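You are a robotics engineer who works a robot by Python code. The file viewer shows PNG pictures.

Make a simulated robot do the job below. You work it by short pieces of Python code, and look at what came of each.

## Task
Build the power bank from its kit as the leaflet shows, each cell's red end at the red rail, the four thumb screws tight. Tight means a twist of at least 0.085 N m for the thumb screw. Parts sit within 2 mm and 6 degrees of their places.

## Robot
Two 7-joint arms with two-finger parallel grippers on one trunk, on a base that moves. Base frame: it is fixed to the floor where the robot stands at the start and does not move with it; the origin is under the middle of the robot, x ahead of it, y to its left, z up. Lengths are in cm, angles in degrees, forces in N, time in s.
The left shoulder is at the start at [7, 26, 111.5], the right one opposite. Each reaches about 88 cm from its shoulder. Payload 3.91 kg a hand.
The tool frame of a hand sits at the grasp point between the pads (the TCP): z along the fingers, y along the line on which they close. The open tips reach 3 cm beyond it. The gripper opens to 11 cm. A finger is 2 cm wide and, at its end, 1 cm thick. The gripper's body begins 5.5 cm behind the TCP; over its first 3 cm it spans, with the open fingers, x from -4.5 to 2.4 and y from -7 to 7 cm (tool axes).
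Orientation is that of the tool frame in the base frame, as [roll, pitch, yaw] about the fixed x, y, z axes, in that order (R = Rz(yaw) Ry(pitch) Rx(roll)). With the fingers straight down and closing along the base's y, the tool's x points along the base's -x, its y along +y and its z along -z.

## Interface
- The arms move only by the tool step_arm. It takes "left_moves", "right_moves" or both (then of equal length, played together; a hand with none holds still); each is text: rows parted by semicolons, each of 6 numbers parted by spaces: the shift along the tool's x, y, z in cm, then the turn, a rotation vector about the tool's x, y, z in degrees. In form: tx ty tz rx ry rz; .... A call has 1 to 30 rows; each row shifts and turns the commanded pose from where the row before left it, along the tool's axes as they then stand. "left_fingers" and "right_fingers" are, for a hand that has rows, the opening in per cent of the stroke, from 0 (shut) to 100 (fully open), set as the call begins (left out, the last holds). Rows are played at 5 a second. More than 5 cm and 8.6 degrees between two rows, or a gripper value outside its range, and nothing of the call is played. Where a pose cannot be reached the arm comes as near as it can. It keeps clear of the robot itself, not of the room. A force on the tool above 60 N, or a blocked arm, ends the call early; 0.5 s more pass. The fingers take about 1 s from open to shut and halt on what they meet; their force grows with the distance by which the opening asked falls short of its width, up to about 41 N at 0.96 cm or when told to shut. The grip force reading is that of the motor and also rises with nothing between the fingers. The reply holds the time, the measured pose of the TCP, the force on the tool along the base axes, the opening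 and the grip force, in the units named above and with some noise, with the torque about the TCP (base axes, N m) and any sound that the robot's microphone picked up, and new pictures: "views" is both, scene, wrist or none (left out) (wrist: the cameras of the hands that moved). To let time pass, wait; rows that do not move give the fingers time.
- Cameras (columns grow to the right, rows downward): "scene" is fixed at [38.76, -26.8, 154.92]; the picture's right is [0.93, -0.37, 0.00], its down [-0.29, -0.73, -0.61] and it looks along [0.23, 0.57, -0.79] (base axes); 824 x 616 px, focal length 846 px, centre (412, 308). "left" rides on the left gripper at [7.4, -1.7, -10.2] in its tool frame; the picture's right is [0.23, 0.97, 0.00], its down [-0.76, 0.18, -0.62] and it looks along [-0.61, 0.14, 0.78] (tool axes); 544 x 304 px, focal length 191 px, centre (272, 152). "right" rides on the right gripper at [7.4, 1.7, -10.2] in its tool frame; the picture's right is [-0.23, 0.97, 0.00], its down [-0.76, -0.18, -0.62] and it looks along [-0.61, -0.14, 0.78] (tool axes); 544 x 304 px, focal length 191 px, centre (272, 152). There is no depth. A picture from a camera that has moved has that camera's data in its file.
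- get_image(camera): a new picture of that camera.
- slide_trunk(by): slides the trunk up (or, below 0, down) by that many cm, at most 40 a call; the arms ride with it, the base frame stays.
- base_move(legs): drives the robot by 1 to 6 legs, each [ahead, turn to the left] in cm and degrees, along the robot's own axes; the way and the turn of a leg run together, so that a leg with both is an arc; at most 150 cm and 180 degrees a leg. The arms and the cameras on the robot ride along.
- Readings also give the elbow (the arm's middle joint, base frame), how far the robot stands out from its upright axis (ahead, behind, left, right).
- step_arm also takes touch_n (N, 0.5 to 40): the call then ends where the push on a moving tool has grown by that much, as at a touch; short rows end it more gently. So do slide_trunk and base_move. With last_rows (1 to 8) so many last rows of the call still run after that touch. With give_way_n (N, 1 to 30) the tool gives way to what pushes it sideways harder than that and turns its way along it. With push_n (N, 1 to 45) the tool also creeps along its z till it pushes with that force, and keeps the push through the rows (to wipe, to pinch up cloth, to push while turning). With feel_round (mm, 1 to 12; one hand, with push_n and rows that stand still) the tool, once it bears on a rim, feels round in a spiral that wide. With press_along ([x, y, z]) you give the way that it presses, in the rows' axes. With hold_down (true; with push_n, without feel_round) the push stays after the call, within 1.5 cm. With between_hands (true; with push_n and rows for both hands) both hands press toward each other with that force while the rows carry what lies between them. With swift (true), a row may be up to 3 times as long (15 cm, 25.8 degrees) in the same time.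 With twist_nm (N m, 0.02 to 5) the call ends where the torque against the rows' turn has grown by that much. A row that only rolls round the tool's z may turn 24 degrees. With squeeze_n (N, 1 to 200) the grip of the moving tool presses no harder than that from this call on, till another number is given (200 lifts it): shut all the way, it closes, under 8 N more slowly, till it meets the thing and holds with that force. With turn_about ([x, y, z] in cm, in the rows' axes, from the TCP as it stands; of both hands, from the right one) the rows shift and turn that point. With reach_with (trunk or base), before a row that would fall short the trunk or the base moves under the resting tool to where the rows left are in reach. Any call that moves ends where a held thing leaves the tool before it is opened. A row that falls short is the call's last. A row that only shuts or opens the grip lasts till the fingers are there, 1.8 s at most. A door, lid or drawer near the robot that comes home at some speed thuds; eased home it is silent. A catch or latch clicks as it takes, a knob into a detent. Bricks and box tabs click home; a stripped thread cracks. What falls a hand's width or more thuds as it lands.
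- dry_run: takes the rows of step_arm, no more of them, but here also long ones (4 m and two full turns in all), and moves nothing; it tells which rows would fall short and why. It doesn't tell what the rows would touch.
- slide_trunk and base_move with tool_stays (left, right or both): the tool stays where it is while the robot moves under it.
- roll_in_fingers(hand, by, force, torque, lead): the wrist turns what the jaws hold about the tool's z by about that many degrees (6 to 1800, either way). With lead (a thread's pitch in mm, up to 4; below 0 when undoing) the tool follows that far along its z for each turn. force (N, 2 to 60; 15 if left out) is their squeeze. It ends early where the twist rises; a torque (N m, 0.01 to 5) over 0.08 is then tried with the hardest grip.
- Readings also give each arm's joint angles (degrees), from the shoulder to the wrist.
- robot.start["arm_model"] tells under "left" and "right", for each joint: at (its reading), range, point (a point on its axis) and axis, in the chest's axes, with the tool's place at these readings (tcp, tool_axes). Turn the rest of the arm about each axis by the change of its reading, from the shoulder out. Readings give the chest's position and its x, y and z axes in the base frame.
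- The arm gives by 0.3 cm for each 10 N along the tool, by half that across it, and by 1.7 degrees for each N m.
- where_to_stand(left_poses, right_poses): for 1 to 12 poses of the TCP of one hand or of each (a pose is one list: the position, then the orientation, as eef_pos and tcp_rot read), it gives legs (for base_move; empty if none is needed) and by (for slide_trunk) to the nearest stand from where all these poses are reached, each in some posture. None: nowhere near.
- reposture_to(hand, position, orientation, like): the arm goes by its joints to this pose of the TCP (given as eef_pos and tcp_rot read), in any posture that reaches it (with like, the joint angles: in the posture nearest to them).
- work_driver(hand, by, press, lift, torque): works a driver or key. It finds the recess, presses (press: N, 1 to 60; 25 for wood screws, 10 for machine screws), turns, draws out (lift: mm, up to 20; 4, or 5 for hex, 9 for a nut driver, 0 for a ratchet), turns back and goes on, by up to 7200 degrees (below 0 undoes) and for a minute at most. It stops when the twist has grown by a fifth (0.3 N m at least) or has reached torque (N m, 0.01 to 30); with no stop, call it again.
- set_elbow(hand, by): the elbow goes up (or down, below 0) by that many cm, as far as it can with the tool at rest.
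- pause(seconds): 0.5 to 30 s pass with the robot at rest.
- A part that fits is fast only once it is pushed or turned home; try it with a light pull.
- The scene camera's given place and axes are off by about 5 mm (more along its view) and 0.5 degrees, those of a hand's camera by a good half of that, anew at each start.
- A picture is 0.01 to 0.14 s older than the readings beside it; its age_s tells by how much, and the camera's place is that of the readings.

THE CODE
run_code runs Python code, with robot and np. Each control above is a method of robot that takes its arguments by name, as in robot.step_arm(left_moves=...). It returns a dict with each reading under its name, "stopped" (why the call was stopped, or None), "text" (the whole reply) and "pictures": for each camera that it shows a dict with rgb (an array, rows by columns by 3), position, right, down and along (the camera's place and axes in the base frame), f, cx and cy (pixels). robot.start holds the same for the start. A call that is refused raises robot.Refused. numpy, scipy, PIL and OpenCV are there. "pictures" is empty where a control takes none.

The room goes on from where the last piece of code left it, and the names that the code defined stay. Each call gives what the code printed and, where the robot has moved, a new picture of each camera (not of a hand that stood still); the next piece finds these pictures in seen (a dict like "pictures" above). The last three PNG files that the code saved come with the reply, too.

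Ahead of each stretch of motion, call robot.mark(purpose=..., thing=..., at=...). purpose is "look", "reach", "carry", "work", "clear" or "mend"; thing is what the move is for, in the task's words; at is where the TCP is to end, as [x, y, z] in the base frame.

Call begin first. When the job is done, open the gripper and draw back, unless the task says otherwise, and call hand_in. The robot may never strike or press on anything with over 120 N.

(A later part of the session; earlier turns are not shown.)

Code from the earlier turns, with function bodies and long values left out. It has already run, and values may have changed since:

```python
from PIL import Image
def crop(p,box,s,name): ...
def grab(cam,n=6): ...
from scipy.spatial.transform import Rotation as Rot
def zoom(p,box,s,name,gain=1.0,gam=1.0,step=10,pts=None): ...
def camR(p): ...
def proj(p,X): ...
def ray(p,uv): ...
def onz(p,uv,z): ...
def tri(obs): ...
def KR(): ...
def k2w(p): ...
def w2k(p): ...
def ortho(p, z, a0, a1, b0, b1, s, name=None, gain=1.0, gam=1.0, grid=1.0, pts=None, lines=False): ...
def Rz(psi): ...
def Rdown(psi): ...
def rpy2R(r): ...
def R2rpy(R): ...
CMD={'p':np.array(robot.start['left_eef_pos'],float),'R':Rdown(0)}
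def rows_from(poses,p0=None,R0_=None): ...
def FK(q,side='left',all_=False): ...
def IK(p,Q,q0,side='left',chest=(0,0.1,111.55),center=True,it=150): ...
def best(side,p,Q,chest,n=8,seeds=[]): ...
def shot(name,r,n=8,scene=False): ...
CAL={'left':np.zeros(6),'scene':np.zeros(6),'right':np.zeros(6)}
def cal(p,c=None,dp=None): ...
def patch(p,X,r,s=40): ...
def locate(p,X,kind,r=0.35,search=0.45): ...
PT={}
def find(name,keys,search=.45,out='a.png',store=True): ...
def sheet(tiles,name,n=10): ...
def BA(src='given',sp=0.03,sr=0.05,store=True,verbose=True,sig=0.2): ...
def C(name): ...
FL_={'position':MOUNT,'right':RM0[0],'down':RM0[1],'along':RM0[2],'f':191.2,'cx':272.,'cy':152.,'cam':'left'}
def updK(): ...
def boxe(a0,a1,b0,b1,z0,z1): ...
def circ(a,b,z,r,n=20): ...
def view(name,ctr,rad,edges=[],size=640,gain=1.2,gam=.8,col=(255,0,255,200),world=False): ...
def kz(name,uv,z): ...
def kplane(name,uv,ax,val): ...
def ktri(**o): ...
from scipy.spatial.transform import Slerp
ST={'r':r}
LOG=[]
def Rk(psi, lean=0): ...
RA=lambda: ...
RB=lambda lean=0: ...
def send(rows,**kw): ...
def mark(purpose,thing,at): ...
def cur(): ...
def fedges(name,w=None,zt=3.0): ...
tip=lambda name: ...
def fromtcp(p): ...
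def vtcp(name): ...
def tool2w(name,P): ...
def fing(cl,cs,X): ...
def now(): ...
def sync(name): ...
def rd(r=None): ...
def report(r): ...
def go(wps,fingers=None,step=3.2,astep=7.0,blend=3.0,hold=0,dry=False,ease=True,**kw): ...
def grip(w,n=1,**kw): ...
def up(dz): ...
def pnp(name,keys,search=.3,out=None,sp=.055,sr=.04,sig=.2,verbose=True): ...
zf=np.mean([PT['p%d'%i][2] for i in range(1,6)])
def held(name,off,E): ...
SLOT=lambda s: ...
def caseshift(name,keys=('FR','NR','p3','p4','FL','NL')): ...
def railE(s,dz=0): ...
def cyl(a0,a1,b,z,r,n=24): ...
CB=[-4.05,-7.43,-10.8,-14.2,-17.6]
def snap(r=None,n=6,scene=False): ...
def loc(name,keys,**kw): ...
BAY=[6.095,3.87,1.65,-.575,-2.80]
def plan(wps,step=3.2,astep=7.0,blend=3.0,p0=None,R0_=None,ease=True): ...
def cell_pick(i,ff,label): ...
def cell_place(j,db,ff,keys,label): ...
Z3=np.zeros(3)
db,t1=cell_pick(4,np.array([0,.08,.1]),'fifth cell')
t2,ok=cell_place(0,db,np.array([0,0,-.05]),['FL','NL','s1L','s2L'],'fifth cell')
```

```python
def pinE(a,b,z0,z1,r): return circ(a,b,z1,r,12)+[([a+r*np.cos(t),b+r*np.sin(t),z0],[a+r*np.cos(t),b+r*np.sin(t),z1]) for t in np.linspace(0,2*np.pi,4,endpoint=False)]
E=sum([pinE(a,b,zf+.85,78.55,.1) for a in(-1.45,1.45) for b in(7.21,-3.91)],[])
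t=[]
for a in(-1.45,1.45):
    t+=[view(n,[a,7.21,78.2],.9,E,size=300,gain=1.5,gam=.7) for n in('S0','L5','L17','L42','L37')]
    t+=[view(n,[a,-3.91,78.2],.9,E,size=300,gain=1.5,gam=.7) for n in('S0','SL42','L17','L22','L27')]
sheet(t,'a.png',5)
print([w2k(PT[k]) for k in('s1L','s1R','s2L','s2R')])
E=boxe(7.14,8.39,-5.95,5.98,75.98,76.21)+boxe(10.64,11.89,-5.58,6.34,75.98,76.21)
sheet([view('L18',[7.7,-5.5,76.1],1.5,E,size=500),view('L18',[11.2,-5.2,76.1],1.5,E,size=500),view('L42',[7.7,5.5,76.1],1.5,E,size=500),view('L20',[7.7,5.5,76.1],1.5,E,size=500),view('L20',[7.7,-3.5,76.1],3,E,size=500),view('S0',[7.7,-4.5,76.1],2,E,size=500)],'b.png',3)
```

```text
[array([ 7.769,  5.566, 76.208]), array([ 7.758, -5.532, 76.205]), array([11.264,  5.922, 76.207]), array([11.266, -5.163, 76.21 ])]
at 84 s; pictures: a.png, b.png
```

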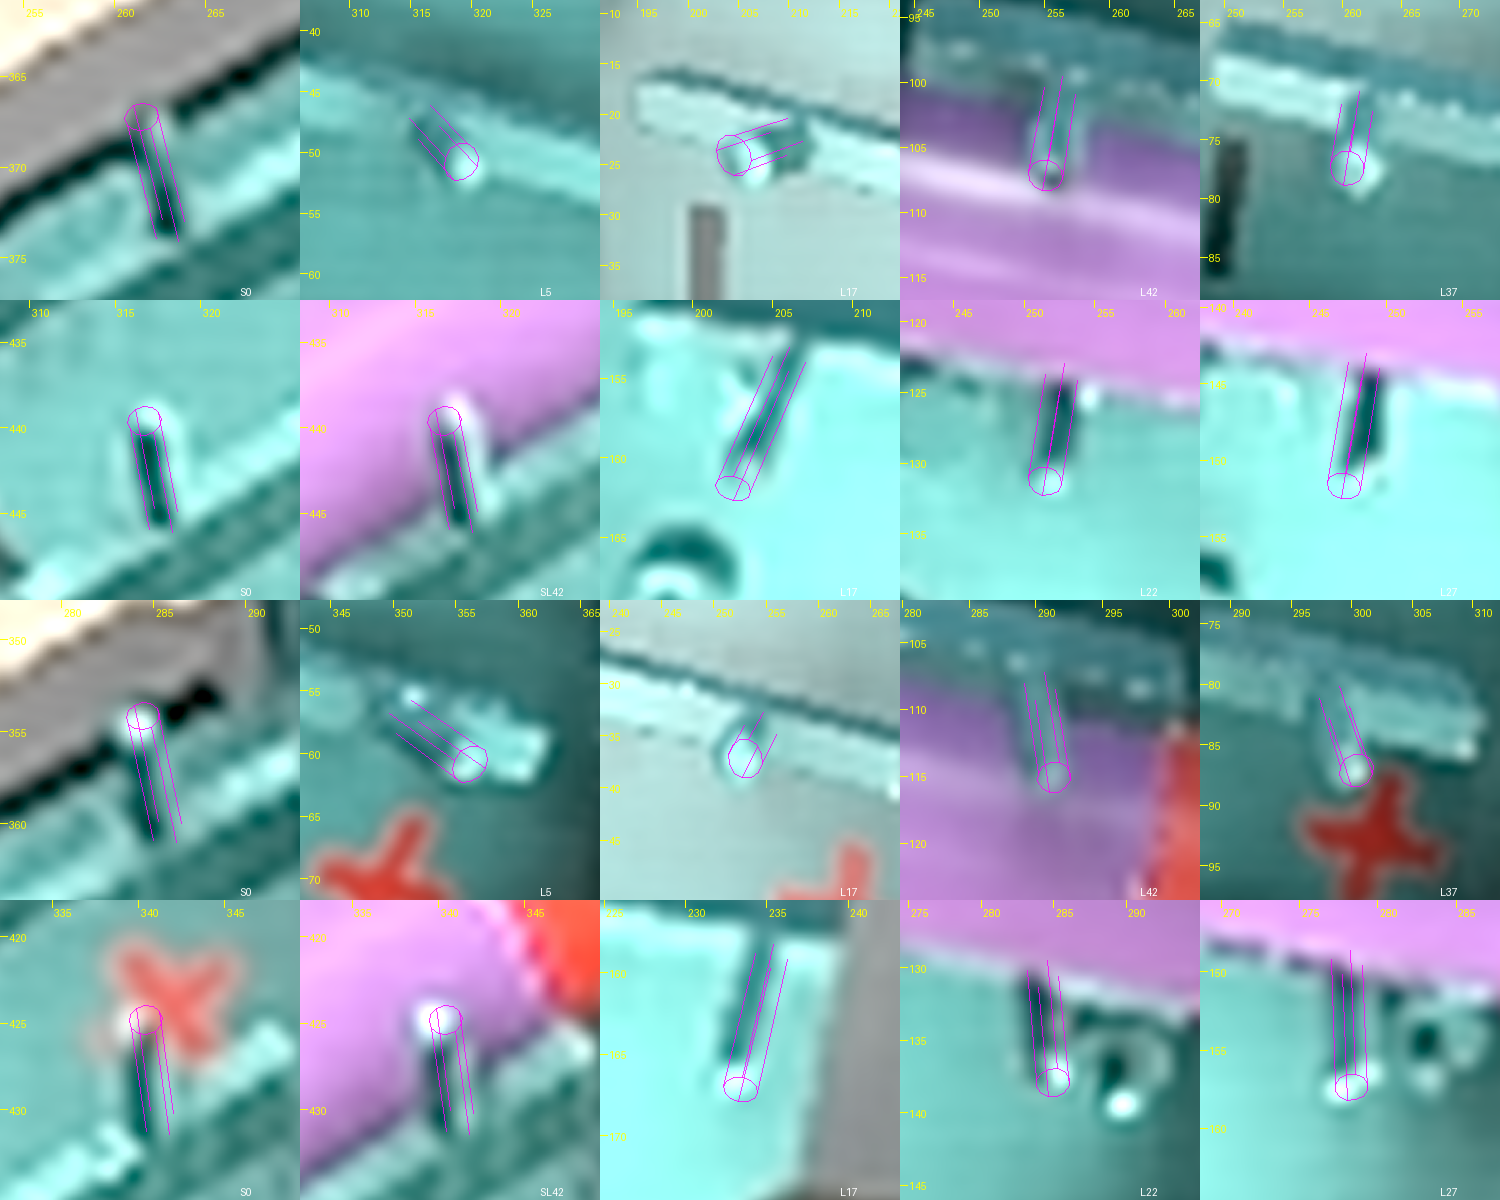

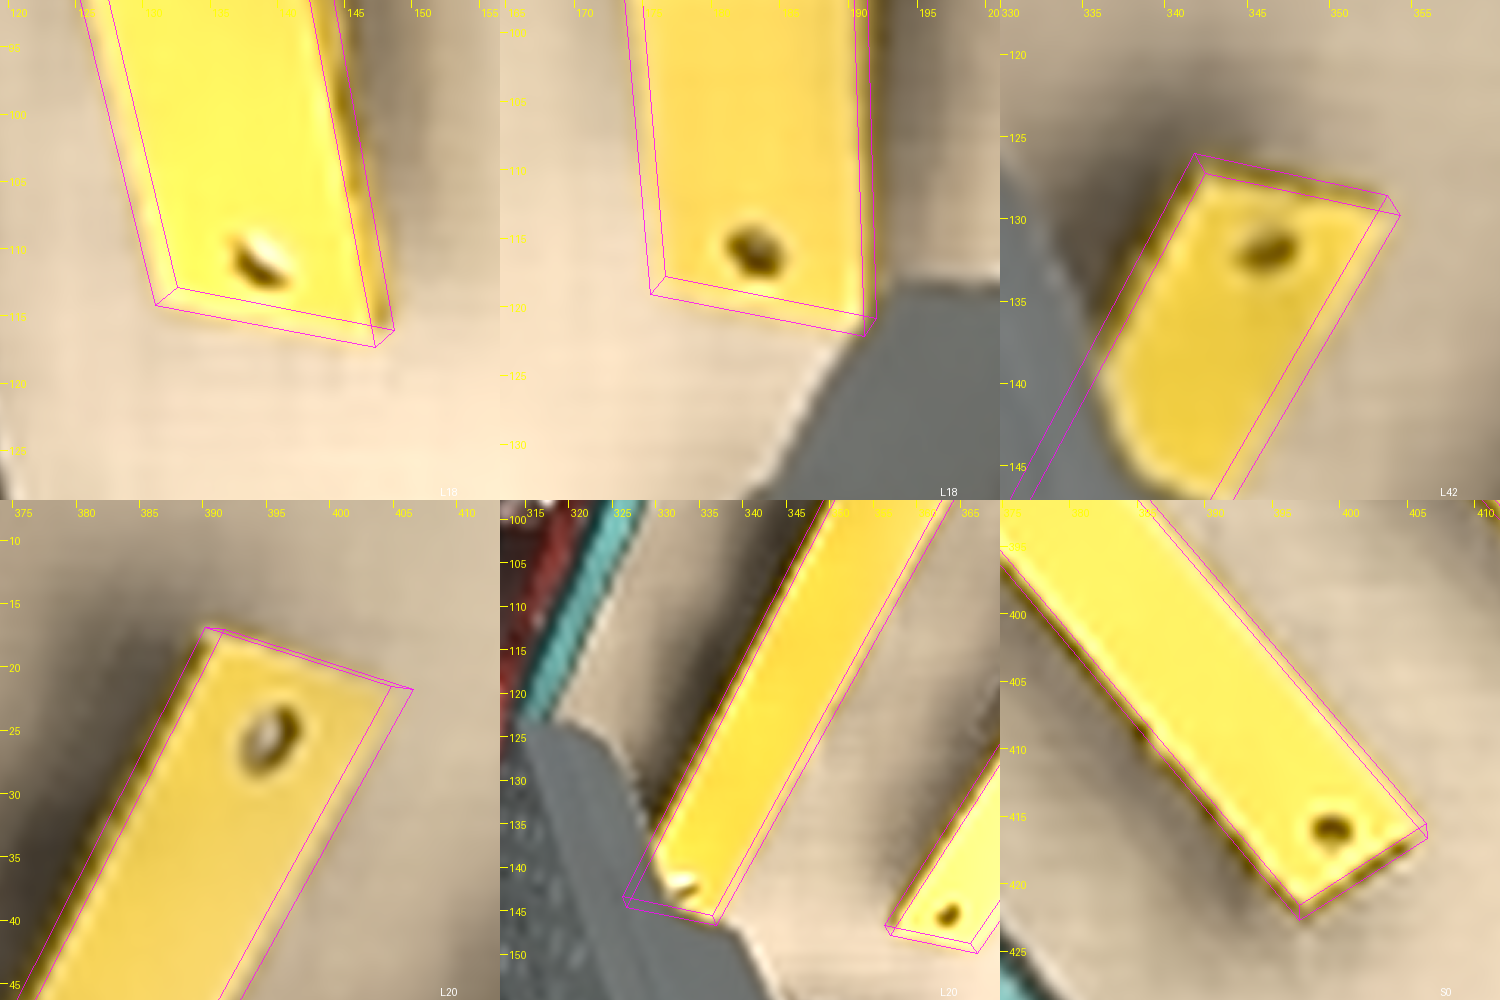

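```python
c=cur(); T=np.array([7.763,0.017,79.14])
mark('reach','first yellow strap',T)
go([([c[0],c[1],83.6],None),(T+[0,0,4.2],None),(T+[0,0,.1],RA())],fingers=2.1,blend=1.8,step=2.0,hold=1)
n=snap(scene=True); v=loc(n,['s1L','s2L','lidNR','lidBtn','FL'],out='b.png'); print(v-T)
E=[tuple(k2w(e)) for e in boxe(7.14,8.39,-5.93,5.96,76.0,76.2)]
sheet([view(n,tool2w(n,[0,0,3]),3,fedges(n)+E,world=True,size=640),view('S'+n,tool2w(n,[0,0,3]),3,fedges(n)+E,world=True,size=640)],'a.png',2)
```

```text
t 86.6 kit [ 7.6   0.09 79.1 ] aim [ 7.76  0.02 79.24] drot [ 0.2 -0.  -0.1] F [ 0.1  0.2 -0.3] T [-0.02 -0.01  0.  ] w 2.08 g 0.1 | None []
L43 dp [ 0.099 -0.075  0.03  -0.01  -0.015 -0.018] vtcp [ 7.709 -0.011 79.12 ] aim [ 7.763  0.017 79.24 ] {}
[-0.054 -0.028 -0.02 ]
at 87 s; pictures: scene, left, b.png, a.png
```

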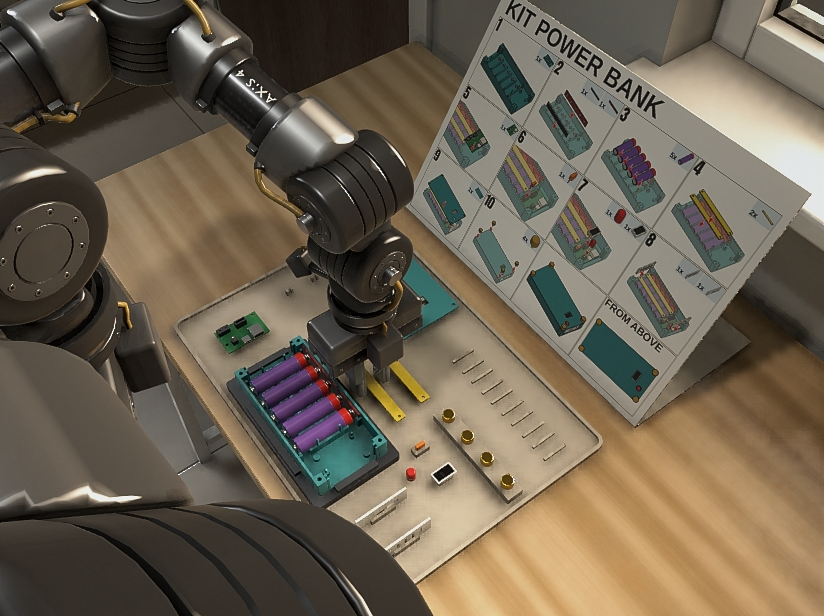

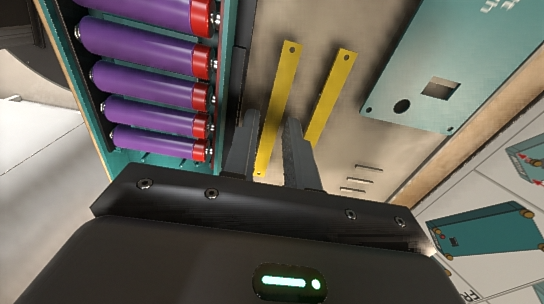

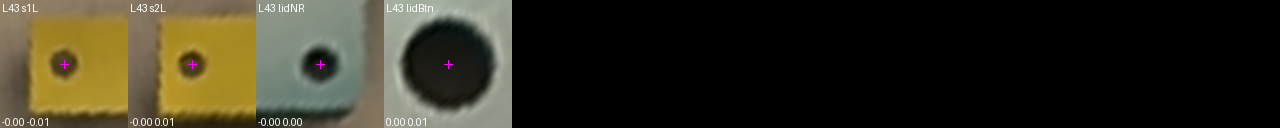

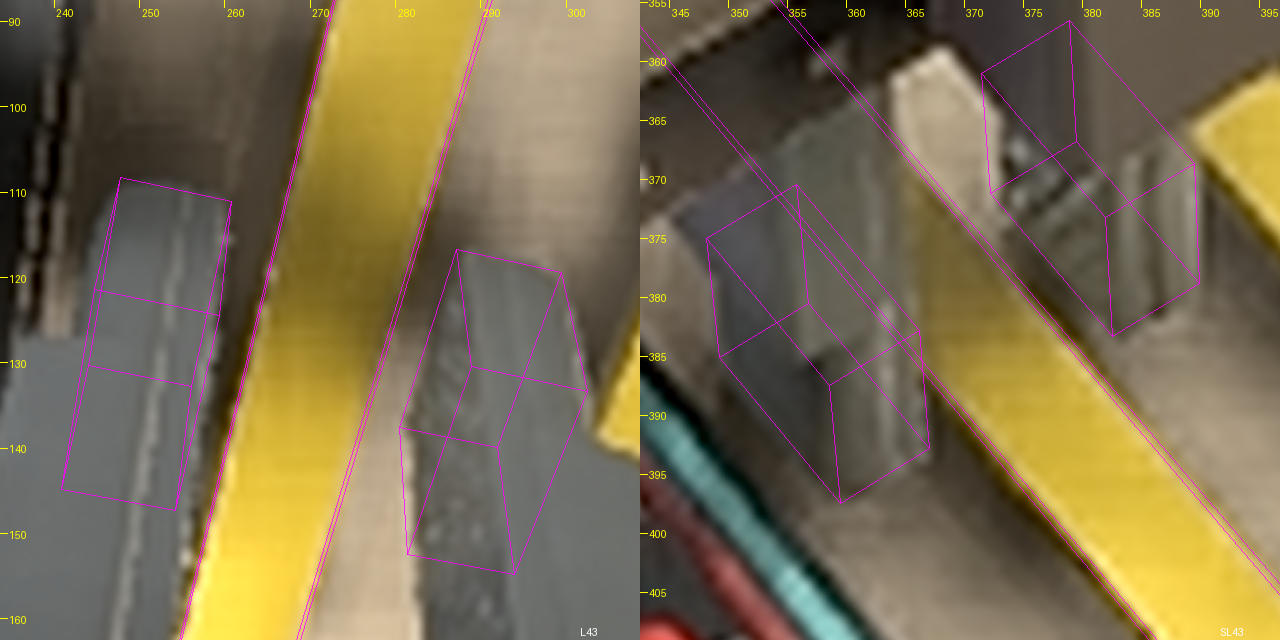

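```python
def toolpt(name,uv,zt_):
    p=cal(FL_,CAL['left']); d=ray(p,uv); return p['position']+d*(zt_-p['position'][2])/d[2]
r=grip(0); n=snap(); v=loc(n,['s2L','lidNR','lidBtn']); ztool=v[2]-76.2
uv,X,_=locate(C(n),PT['s1L'],'dark',.3,.2); print('hole in tool',toolpt(n,uv,ztool),uv,ztool)
T=np.array([-1.40,1.652,81.45]); mark('carry','first yellow strap',T); c=cur()
go([([c[0],c[1],83.4],None),(T+[0,0,2.0],None),(T+[0,0,.65],None)],blend=1.6,step=2.2,hold=1)
n=snap(scene=True); v=loc(n,['FL','NL','s2L'],out='b.png')
def held_hole(n,xt,zt_,r=.3):
    uv,X,im=locate(C(n),tool2w(n,[xt,0,zt_]),'dark',r,.15); return uv,w2k(X),toolpt(n,uv,zt_)
print(held_hole(n,5.55,ztool)); print(held_hole('S'+n,0,0) if 0 else '')
def strapE(n,db=0,zt_=2.92): 
    t=w2k(vtcp(n)[0]); return boxe(t[0]-.62,t[0]+.62,t[1]+db-5.95,t[1]+db+5.95,t[2]-zt_-.2,t[2]-zt_)+circ(t[0],t[1]+db+5.55,t[2]-zt_,.17)+circ(t[0],t[1]+db-5.55,t[2]-zt_,.17)
PINS=sum([pinE(a,b,zf+.85,78.52,.11) for a in(-1.4,1.4) for b in(7.205,-3.90)],[])
E=strapE(n,0,ztool)+PINS
sheet([view(n,[-1.4,7,78.9],1.5,E),view('S'+n,[-1.4,-3.9,78.9],1.5,E),view(n,[-1.4,7,78.9],1.5),view('S'+n,[-1.4,-3.9,78.9],1.5)],'a.png',2)
```

```text
t 88.0 kit [ 7.64  0.09 79.11] aim [ 7.76  0.02 79.24] drot [ 0.2 -0.  -0.1] F [ 0.8 -0.3 -0.3] T [ 0.01 -0.03  0.  ] w 1.09 g 19.9 | None ['left_mean force: [0.01, -0.01, 0.21]']
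L44 dp [ 0.066 -0.075  0.068 -0.011 -0.015 -0.003] vtcp [ 7.71  -0.003 79.153] aim [ 7.763  0.017 79.24 ] {}
hole in tool [5.511 0.021 2.953] [291.584  50.574] 2.952789971935161
t 90.8 kit [-1.41  1.55 82.12] aim [-1.4   1.65 82.1 ] drot [ 0.1 -0.1 -0.1] F [-0.2 -0.8 -0.1] T [0.03 0.   0.  ] w 1.09 g 24.7 | None []
L45 dp [ 0.044  0.098 -0.009  0.012 -0.009  0.005] vtcp [-1.379  1.649 82.091] aim [-1.4    1.652 82.1  ] {}
(array([291.492,  50.399]), array([-1.357,  7.17 , 79.144]), array([5.519, 0.013, 2.953]))
at 91 s; pictures: scene, left, b.png, a.png
```

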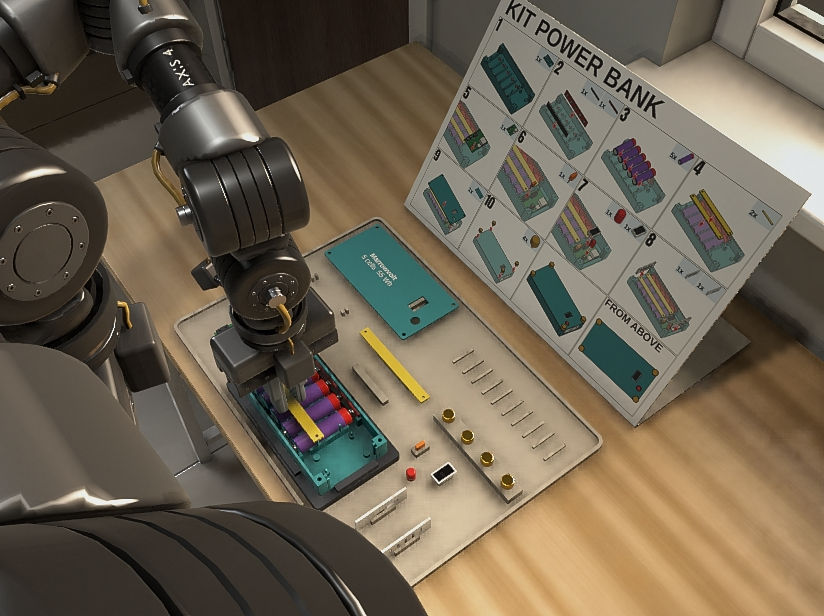

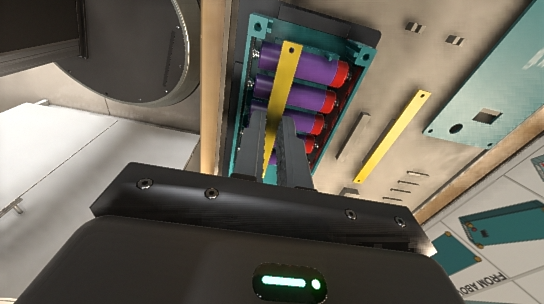

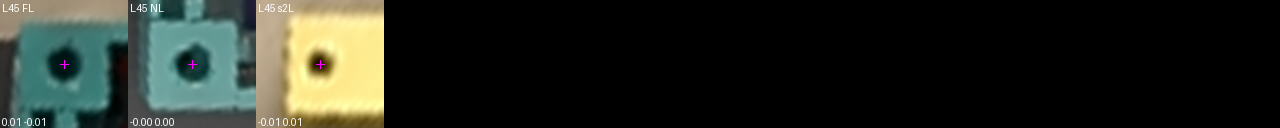

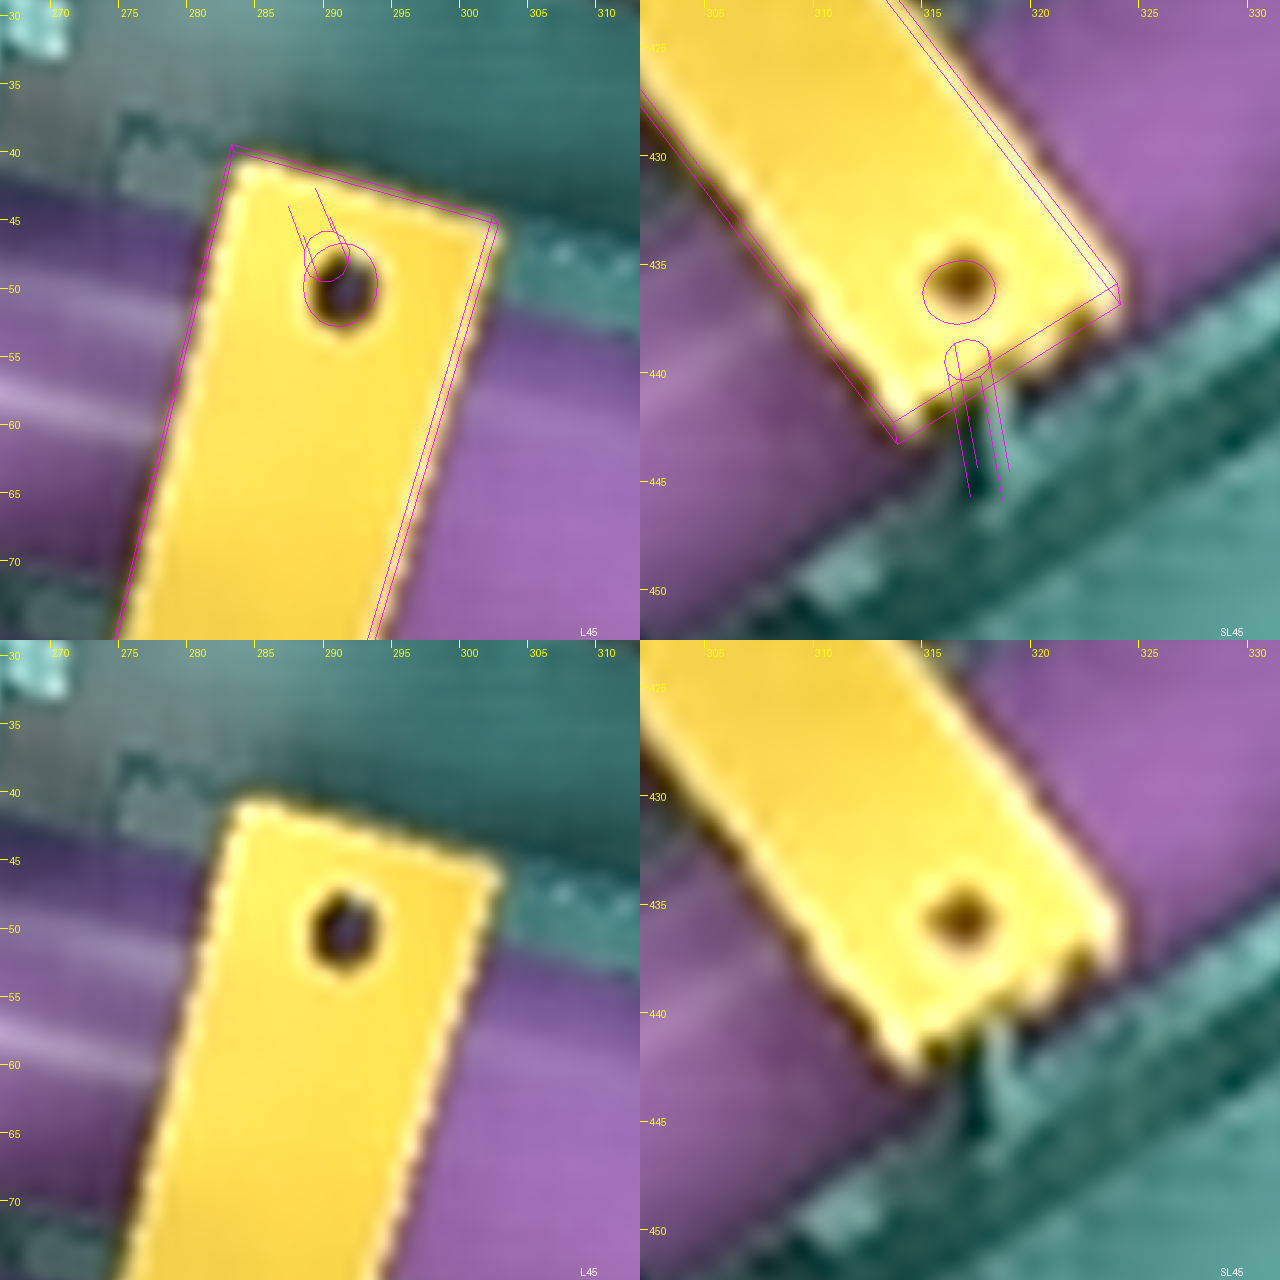

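```python
sync(n)
r=go([([-1.42,1.685,81.85],None),([-1.42,1.685,81.2],None)],step=.12,blend=.05,ease=False,touch_n=4)
n=snap(scene=True); v=loc(n,['FL','NL']); print(held_hole(n,5.55,ztool))
E=strapE(n,0,ztool)+PINS
sheet([view(n,[-1.4,7,78.5],1.5,E),view('S'+n,[-1.4,-3.9,78.5],1.5,E),view(n,[-1.4,7,78.5],1.5),view('S'+n,[-1.4,-3.9,78.5],1.5)],'a.png',2)
```

```text
t 92.7 kit [-1.57  1.62 81.38] aim [-1.42  1.69 81.2 ] drot [ 0.1 -0.1 -0.1] F [ 0.1 -0.8  0.9] T [0.02 0.03 0.02] w 1.09 g 24.3 | stopped in row 7 (left hand): the force on the tool changed by as much as was asked; the commanded pose now lies on the row's line, as far along as the tool got ['heard: snap', "stopped in row 7 (left hand): the force on the tool changed by as much as was asked; the commanded pose now lies on the row's line, as far along as the tool got"]
L46 dp [ 0.058  0.017  0.048  0.002 -0.009  0.014] vtcp [-1.46   1.677 81.468] aim [-1.565  1.618 81.38 ] {}
(array([291.549,  50.273]), array([-1.437,  7.208, 78.524]), array([5.526, 0.014, 2.953]))
at 94 s; pictures: scene, left, a.png
```

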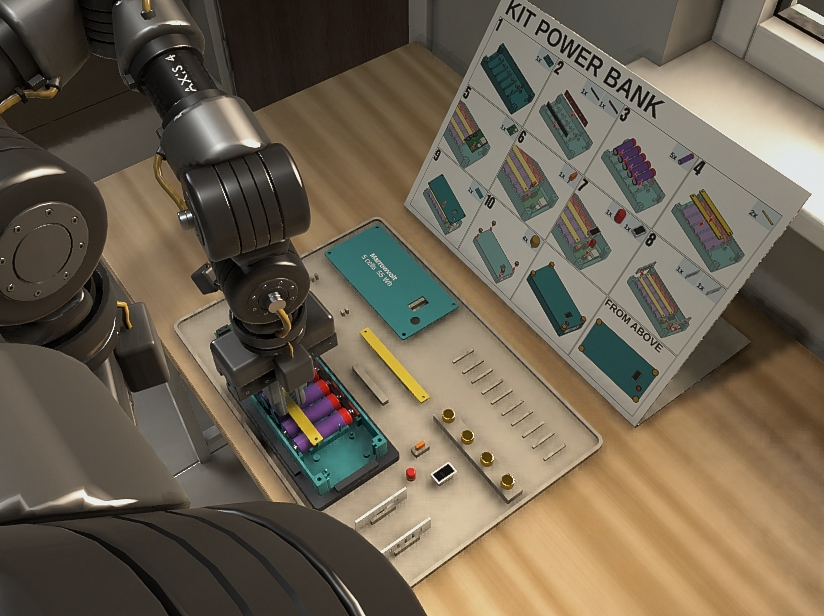

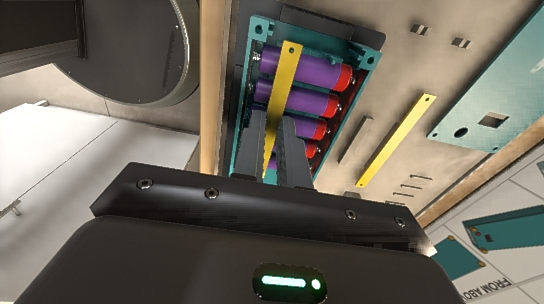

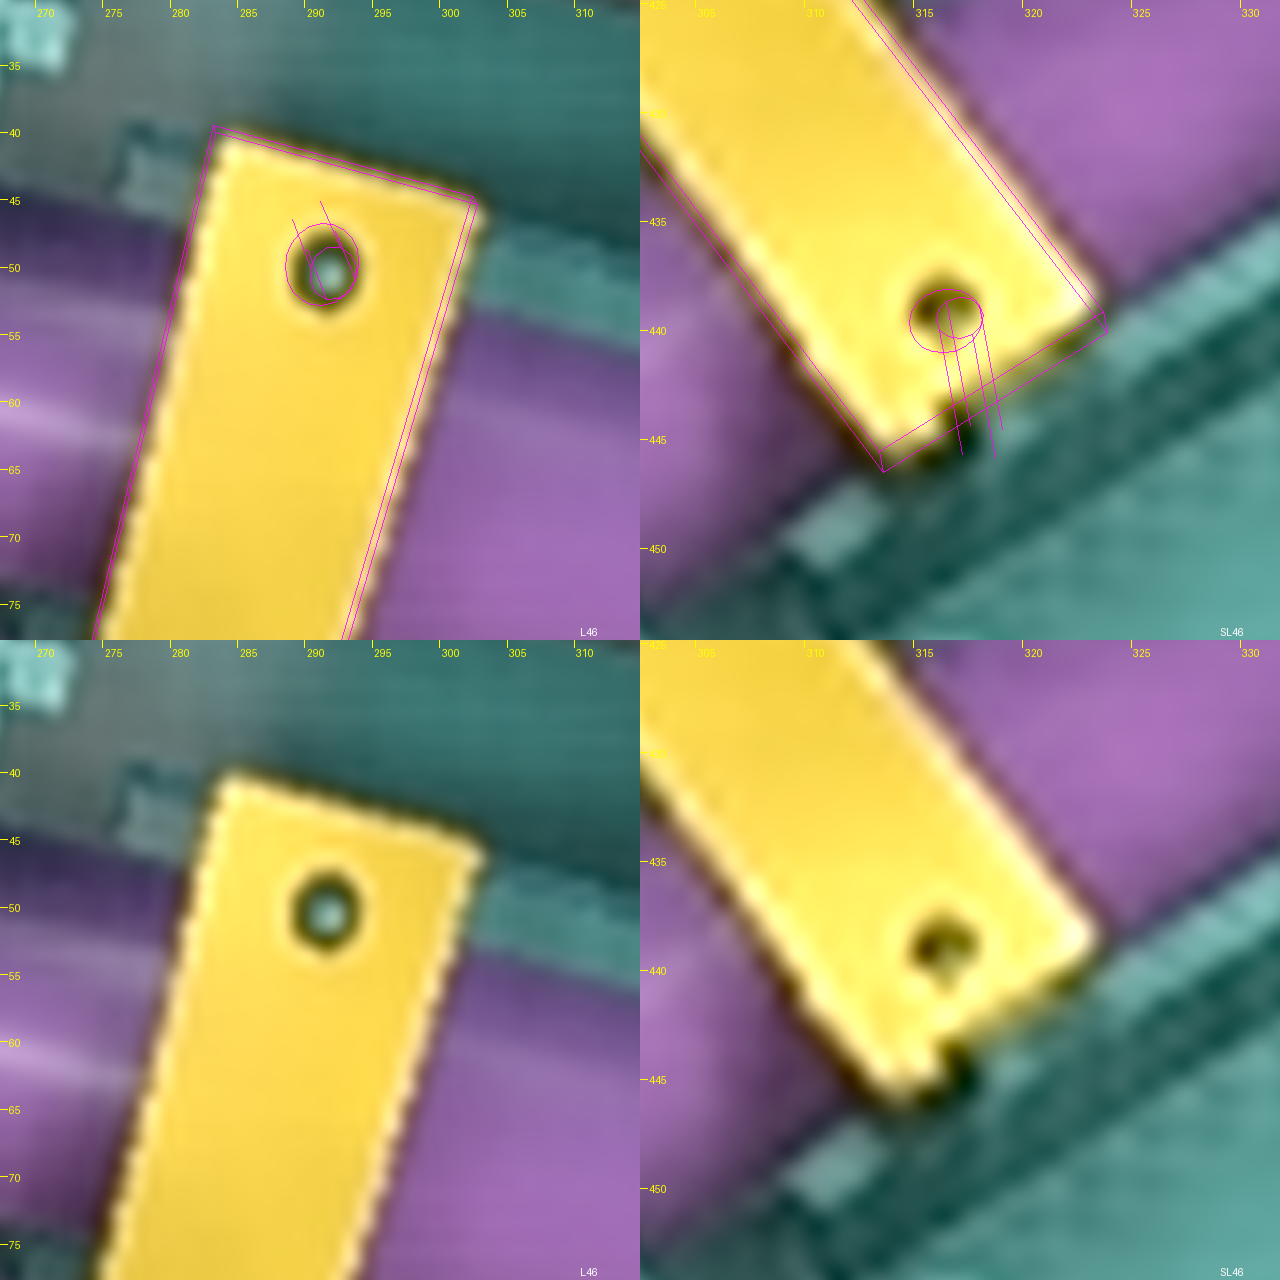

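```python
sync(n); c=cur(); mark('work','first yellow strap',c)
r=go([(c+[0,0,.3],None)],step=.06,ease=False,touch_n=2)
n=snap(scene=True); v=loc(n,['FL','NL']); print(caseshift('S'+n,('FR','NR')))
```

```text
t 95.2 kit [-1.47  1.68 81.75] aim [-1.46  1.68 81.77] drot [ 0.1 -0.1 -0.1] F [-0.2 -0.9 -0.4] T [ 0.01 -0.    0.04] w 1.09 g 24.3 | None []
L47 dp [ 0.052  0.065 -0.002  0.008 -0.006  0.011] vtcp [-1.428  1.707 81.719] aim [-1.46   1.677 81.768] {}
{'FR': array([0.001, 0.016]), 'NR': array([ 0.004, -0.002])}
at 95 s; pictures: scene
```

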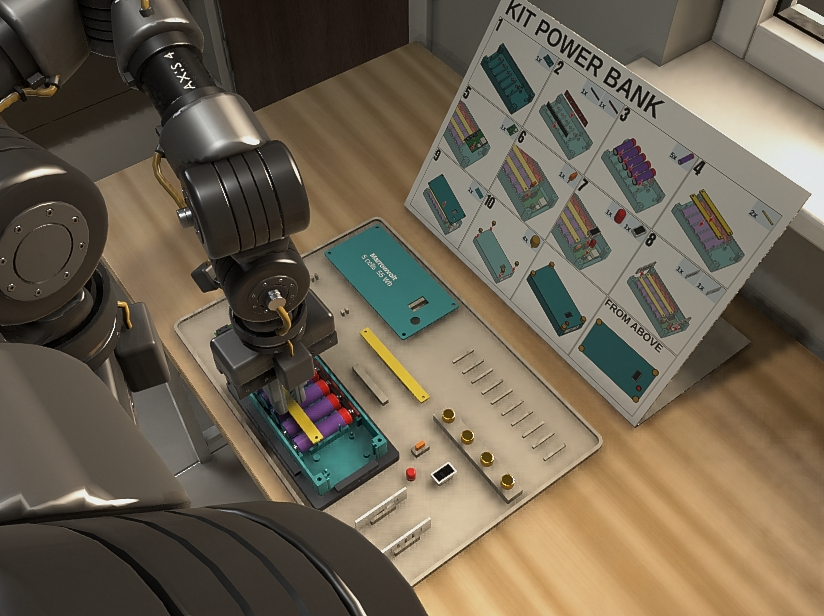

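```python
print(held_hole('L47',5.55,ztool))
ims=[ortho(C(n),zf+.9,-4.6,4.6,-1.5,8.5,50,None,1.2,.8,grid=1,lines=True) for n in('L45','L46','L47')]
ims2=[ortho(C(n),zf+.9,-4.6,4.6,-5.5,4.5,50,None,1.2,.8,grid=1,lines=True) for n in('SL45','SL46','SL47')]
Image.fromarray(np.vstack([np.hstack(ims),np.hstack(ims2)])).save('a.png')
E=PINS
sheet([view('L47',[-1.4,7,78.5],1.5,E),view('SL47',[-1.4,-3.9,78.5],1.5,E)],'b.png',2)
print(LOG[-2]['text'])
```

```text
(array([291.541,  50.588]), array([-1.404,  7.222, 78.778]), array([5.509, 0.019, 2.953]))
time_s: 92.7
left_eef_pos: [44.22, 22.26, 81.38]
left_tcp_rot: [179.9, -0.1, 104.3]
left_contact_force: [0.3, -0.8, 0.9]
left_torque: [0.01, 0.03, 0.02]
left_width: 1.09
left_grasp_force: 24.3
left_joint angles: [100.4, 32.4, -113.5, 120.8, -70.3, -1.5, 100.6]
left_elbow: [40.16, 43.96, 116.34]
right_eef_pos: [31.56, 2.85, 111.11]
right_tcp_rot: [-179.9, 0.0, 180.0]
right_contact_force: [-0.1, -0.5, 0.1]
right_torque: [0.01, 0.04, -0.01]
right_width: 10.99
right_grasp_force: 0.1
right_joint angles: [131.9, -1.5, -79.2, 111.8, -79.6, 41.7, -148.6]
right_elbow: [34.73, -22.05, 137.17]
left joints allow a turn about the tool's z of: [270.0, -70.0]
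trunk travel left (down, up): [-62.3, 31.7]
robot x, y, heading: [-0.17, -0.1, -0.1]
stands out: [50.3, 28.4, 51.4, 32.3]
chest position: [-0.02, 0.11, 111.23]
chest axes: [[1.0, 0.0, 0.0], [0.0, 1.0, 0.0], [0.0, 0.0, 1.0]]
heard: snap
stopped in row 7 (left hand): the force on the tool changed by as much as was asked; the commanded pose now lies on the row's line, as far along as the tool got
at 95 s; pictures: a.png, b.png
```

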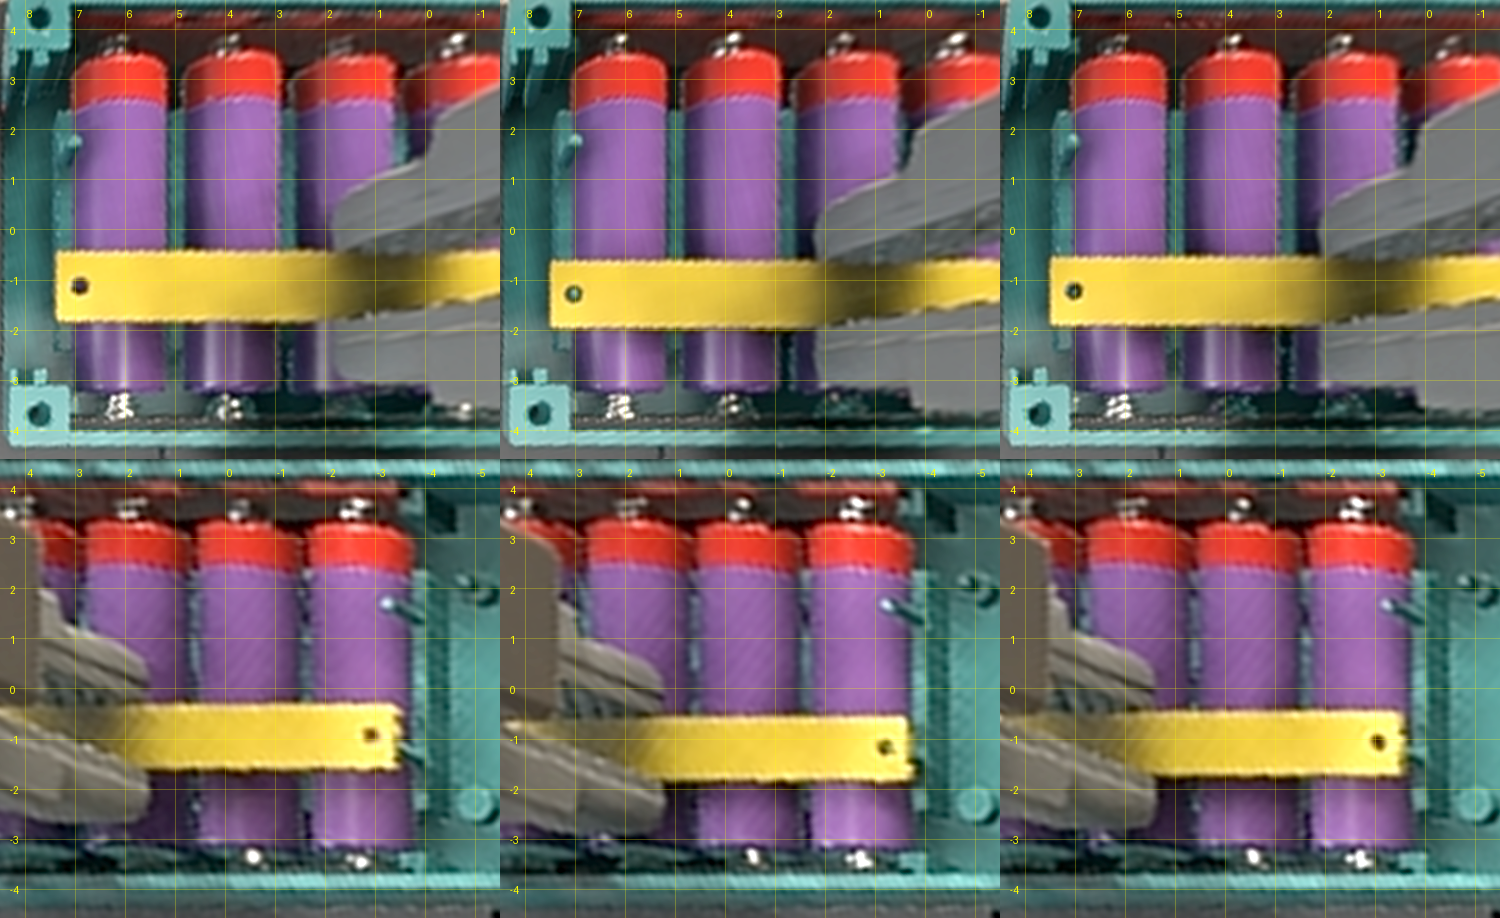

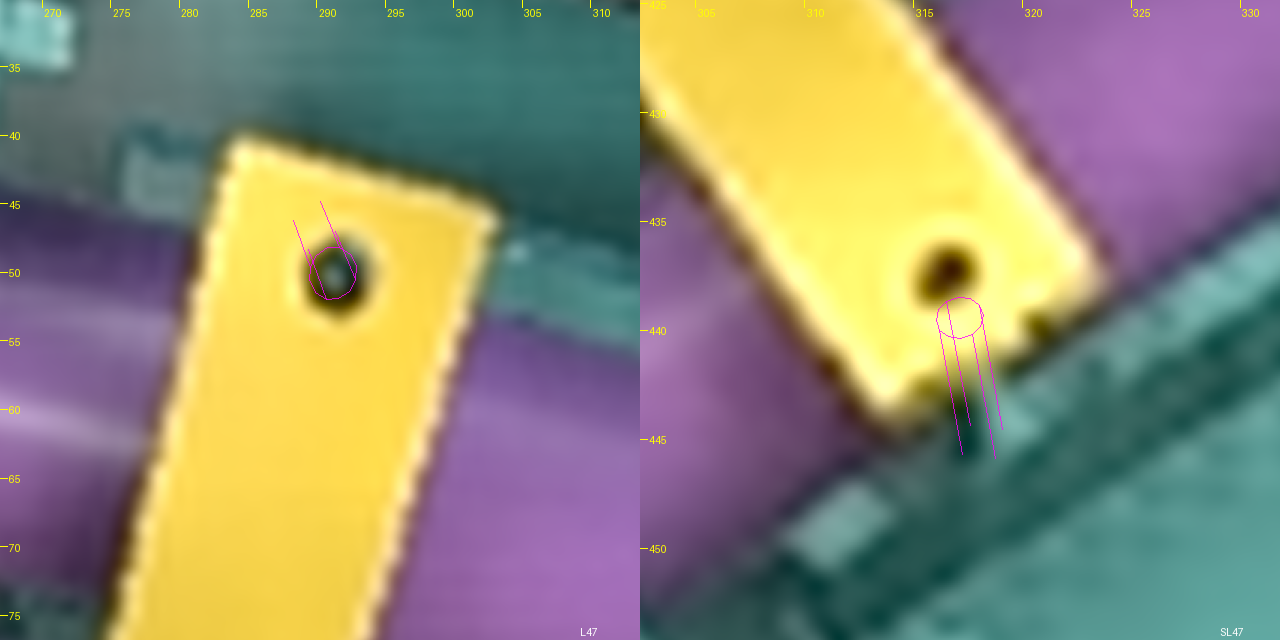

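```python
sync('L47'); c=cur()
r=go([([-1.425,1.69,81.6],None),([-1.425,1.69,80.9],None)],step=.1,blend=.03,ease=False,touch_n=10)
n=snap(scene=True); v=loc(n,['FL','NL']); print(held_hole(n,5.55,ztool))
sheet([view(n,[-1.4,7,78.5],1.5,PINS),view('S'+n,[-1.4,-3.9,78.5],1.5,PINS)],'a.png',2)
```

```text
t 97.5 kit [-1.42  1.58 81.51] aim [-1.42  1.69 80.9 ] drot [-0.1 -0.2 -0.1] F [-1.3 -0.6  0.7] T [ 0.03 -0.02  0.  ] w 1.09 g 24.5 | stopped in row 9 (left hand): the force on the tool changed by as much as was asked; the commanded pose now lies on the row's line, as far along as the tool got ["stopped in row 9 (left hand): the force on the tool changed by as much as was asked; the commanded pose now lies on the row's line, as far along as the tool got"]
L48 dp [0.001 0.069 0.012 0.008 0.001 0.019] vtcp [-1.441  1.705 81.489] aim [-1.42   1.581 81.51 ] {}
(array([291.507,  50.47 ]), array([-1.416,  7.217, 78.53 ]), array([5.515, 0.015, 2.953]))
at 98 s; pictures: scene, a.png
```

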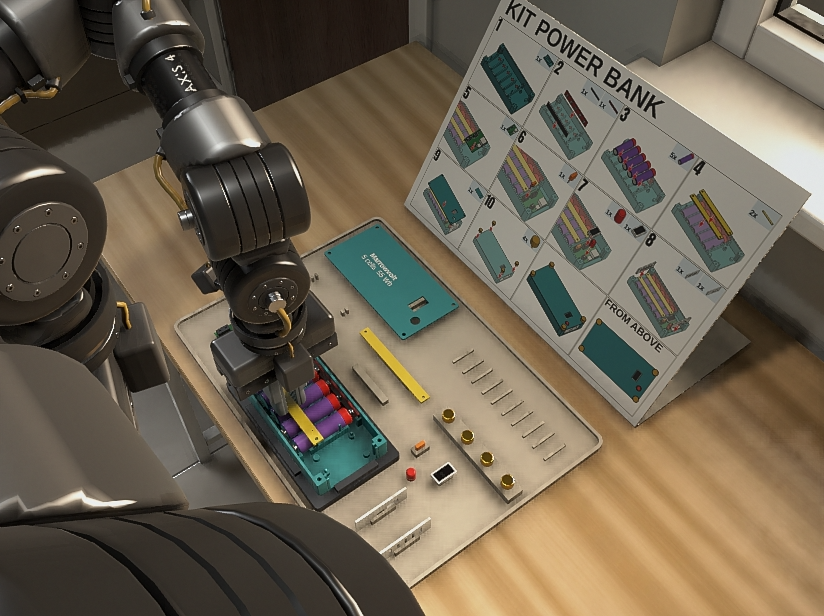

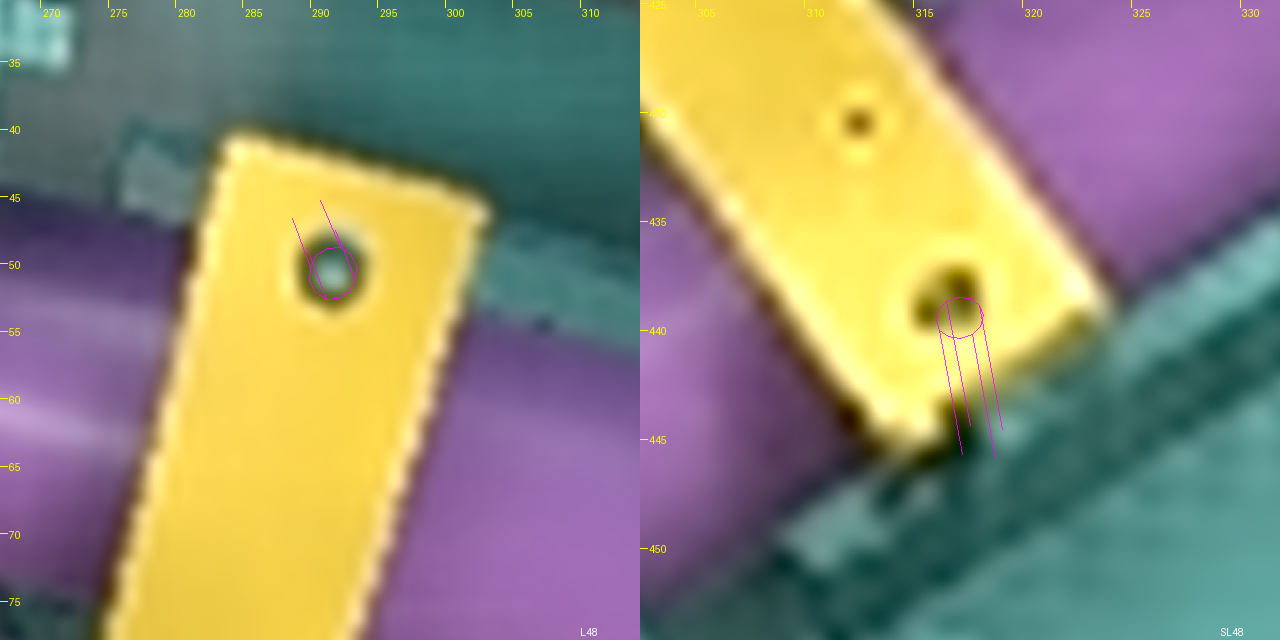

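```python
sync(n); c=cur()
mark('work','cells',[0,3.87,81.45])
go([([c[0],c[1],82.3],None),([0,3.87,82.3],None),([0,3.87,81.75],None)],blend=.4,step=1.0)
r=go([([0,3.87,80.9],None)],step=.15,ease=False,touch_n=7)
```

```text
t 99.5 kit [ 0.    3.91 81.67] aim [-0.    3.87 81.75] drot [-0.  -0.1 -0.1] F [-1.  -0.7 -0.5] T [-0.   -0.01 -0.01] w 1.09 g 24.4 | None []
t 101.0 kit [-0.09  3.79 81.45] aim [-0.    3.87 80.9 ] drot [-0.  -0.2 -0.1] F [0.6 0.7 1.2] T [0.06 0.03 0.03] w 1.09 g 24.0 | stopped in row 5 (left hand): the force on the tool changed by as much as was asked; the commanded pose now lies on the row's line, as far along as the tool got ['heard: snap', "stopped in row 5 (left hand): the force on the tool changed by as much as was asked; the commanded pose now lies on the row's line, as far along as the tool got"]
at 101 s; pictures: scene, left
```

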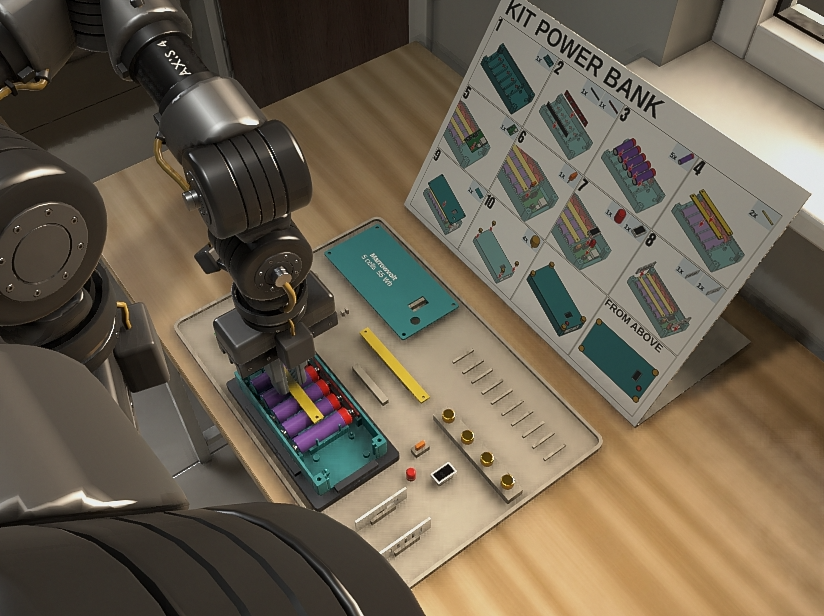

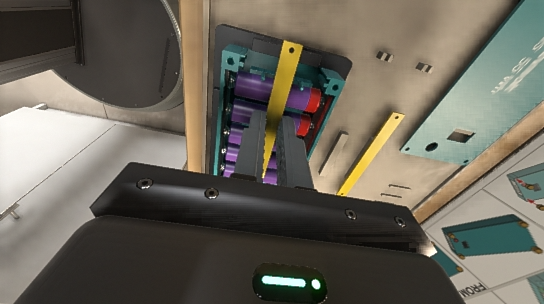

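```python
ST['p']=k2w([0,3.87,81.45])
def go(wps,fingers=None,step=3.2,astep=7.0,blend=3.0,hold=0,dry=False,ease=True,**kw):
    poses,p,R=plan([(k2w(w[0]),)+tuple(w[1:]) for w in wps],step,astep,blend,ease=ease)
    poses+= [poses[-1]]*hold
    rows=rows_from(poses,p,R)
    d=robot.dry_run(left_moves=rows)
    if dry or 'every row is in reach' not in d['text']:
        print('DRY',len(poses),d['text'])
        if dry: return
        raise RuntimeError('not in reach')
    if fingers is not None: kw['left_fingers']=float(fingers)/11*100
    r=robot.step_arm(left_moves=rows,**kw); ST['r']=r; LOG.append(r)
    ST['p'],ST['R']=poses[-1][0].copy(),poses[-1][1].copy(); CMD['p']=ST['p']
    report(r)
    m=np.array(r['left_eef_pos'],float)
    if 'push_n' in kw: ST['p']=m
    elif r['stopped']:
        P=np.array([p]+[q for q,_ in poses]); D=np.concatenate([np.linspace(P[i],P[i+1],20) for i in range(len(P)-1)])
        ST['p']=D[np.linalg.norm(D-m,axis=1).argmin()]
    return r
_rep=report
def report(r):
    p,R=np.array(r['left_eef_pos']),rpy2R(r['left_tcp_rot'])
    extra=[l[:150] for l in r['text'].split('\n') if not l.startswith(('time_s','left_eef','left_tcp','left_contact','left_torque','left_width','left_grasp','left_joint','left joints allow','left_elbow','right_','trunk tr','robot x','stands out','chest','stopped in row'))]
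    dr=Rot.from_matrix(R@ST['R'].T).as_rotvec(degrees=True)@KR(); s=r['stopped']
    if s and 'changed by as much as was asked' in s: s='TOUCH '+s[:18]
    print('t',r['time_s'],'kit',w2k(p).round(2),'aim',w2k(ST['p']).round(2),'drot',dr.round(1),'F',(np.array(r['left_contact_force'])@KR()).round(1),'T',(np.array(r['left_torque'])@KR()).round(2),'w',r['left_width'],'g',r['left_grasp_force'],'|',s,extra)
for b in(5.75,-.575,-2.45):
    c=cur(); mark('work','cells',[0,b,81.45])
    go([([c[0],c[1],82.25],None),([0,b,82.25],None),([0,b,81.75],None)],blend=.4,step=1.5)
    r=go([([0,b,80.9],None)],step=.15,ease=False,touch_n=7)
```

```text
t 102.4 kit [ 0.15  5.72 81.91] aim [-0.    5.75 81.75] drot [-0.  -0.2 -0.1] F [0.1 0.4 0.5] T [-0.02  0.    0.  ] w 1.09 g 24.3 | None []
t 104.3 kit [ 0.1   5.79 81.39] aim [-0.    5.75 80.9 ] drot [-0.  -0.2 -0.1] F [-0.2  0.3  0.1] T [ 0.04 -0.    0.  ] w 1.09 g 24.1 | TOUCH stopped in row 6 ( ['heard: snap']
t 106.6 kit [ 0.01 -0.7  81.83] aim [-0.   -0.57 81.75] drot [-0.  -0.2 -0.1] F [-0.4 -0.2  0. ] T [0.   0.   0.01] w 1.09 g 24.5 | None []
t 108.3 kit [ 0.12 -0.61 81.44] aim [-0.   -0.57 80.9 ] drot [-0.  -0.2 -0.1] F [ 0.4 -0.9 -0.7] T [ 0.01  0.02 -0.04] w 1.09 g 24.4 | TOUCH stopped in row 6 ( ['heard: snap']
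t 109.5 kit [-0.02 -2.51 81.68] aim [ 0.   -2.45 81.75] drot [-0.  -0.2 -0.1] F [-0.3 -0.5  0.3] T [-0.03  0.01 -0.01] w 1.09 g 24.1 | None []
t 111.2 kit [ 0.12 -2.58 81.38] aim [ 0.   -2.45 80.9 ] drot [-0.  -0.2 -0.1] F [ 1.1 -0.5  1.3] T [-0.03 -0.    0.03] w 1.09 g 24.7 | TOUCH stopped in row 6 ( ['heard: snap']
at 111 s; pictures: scene, left
```

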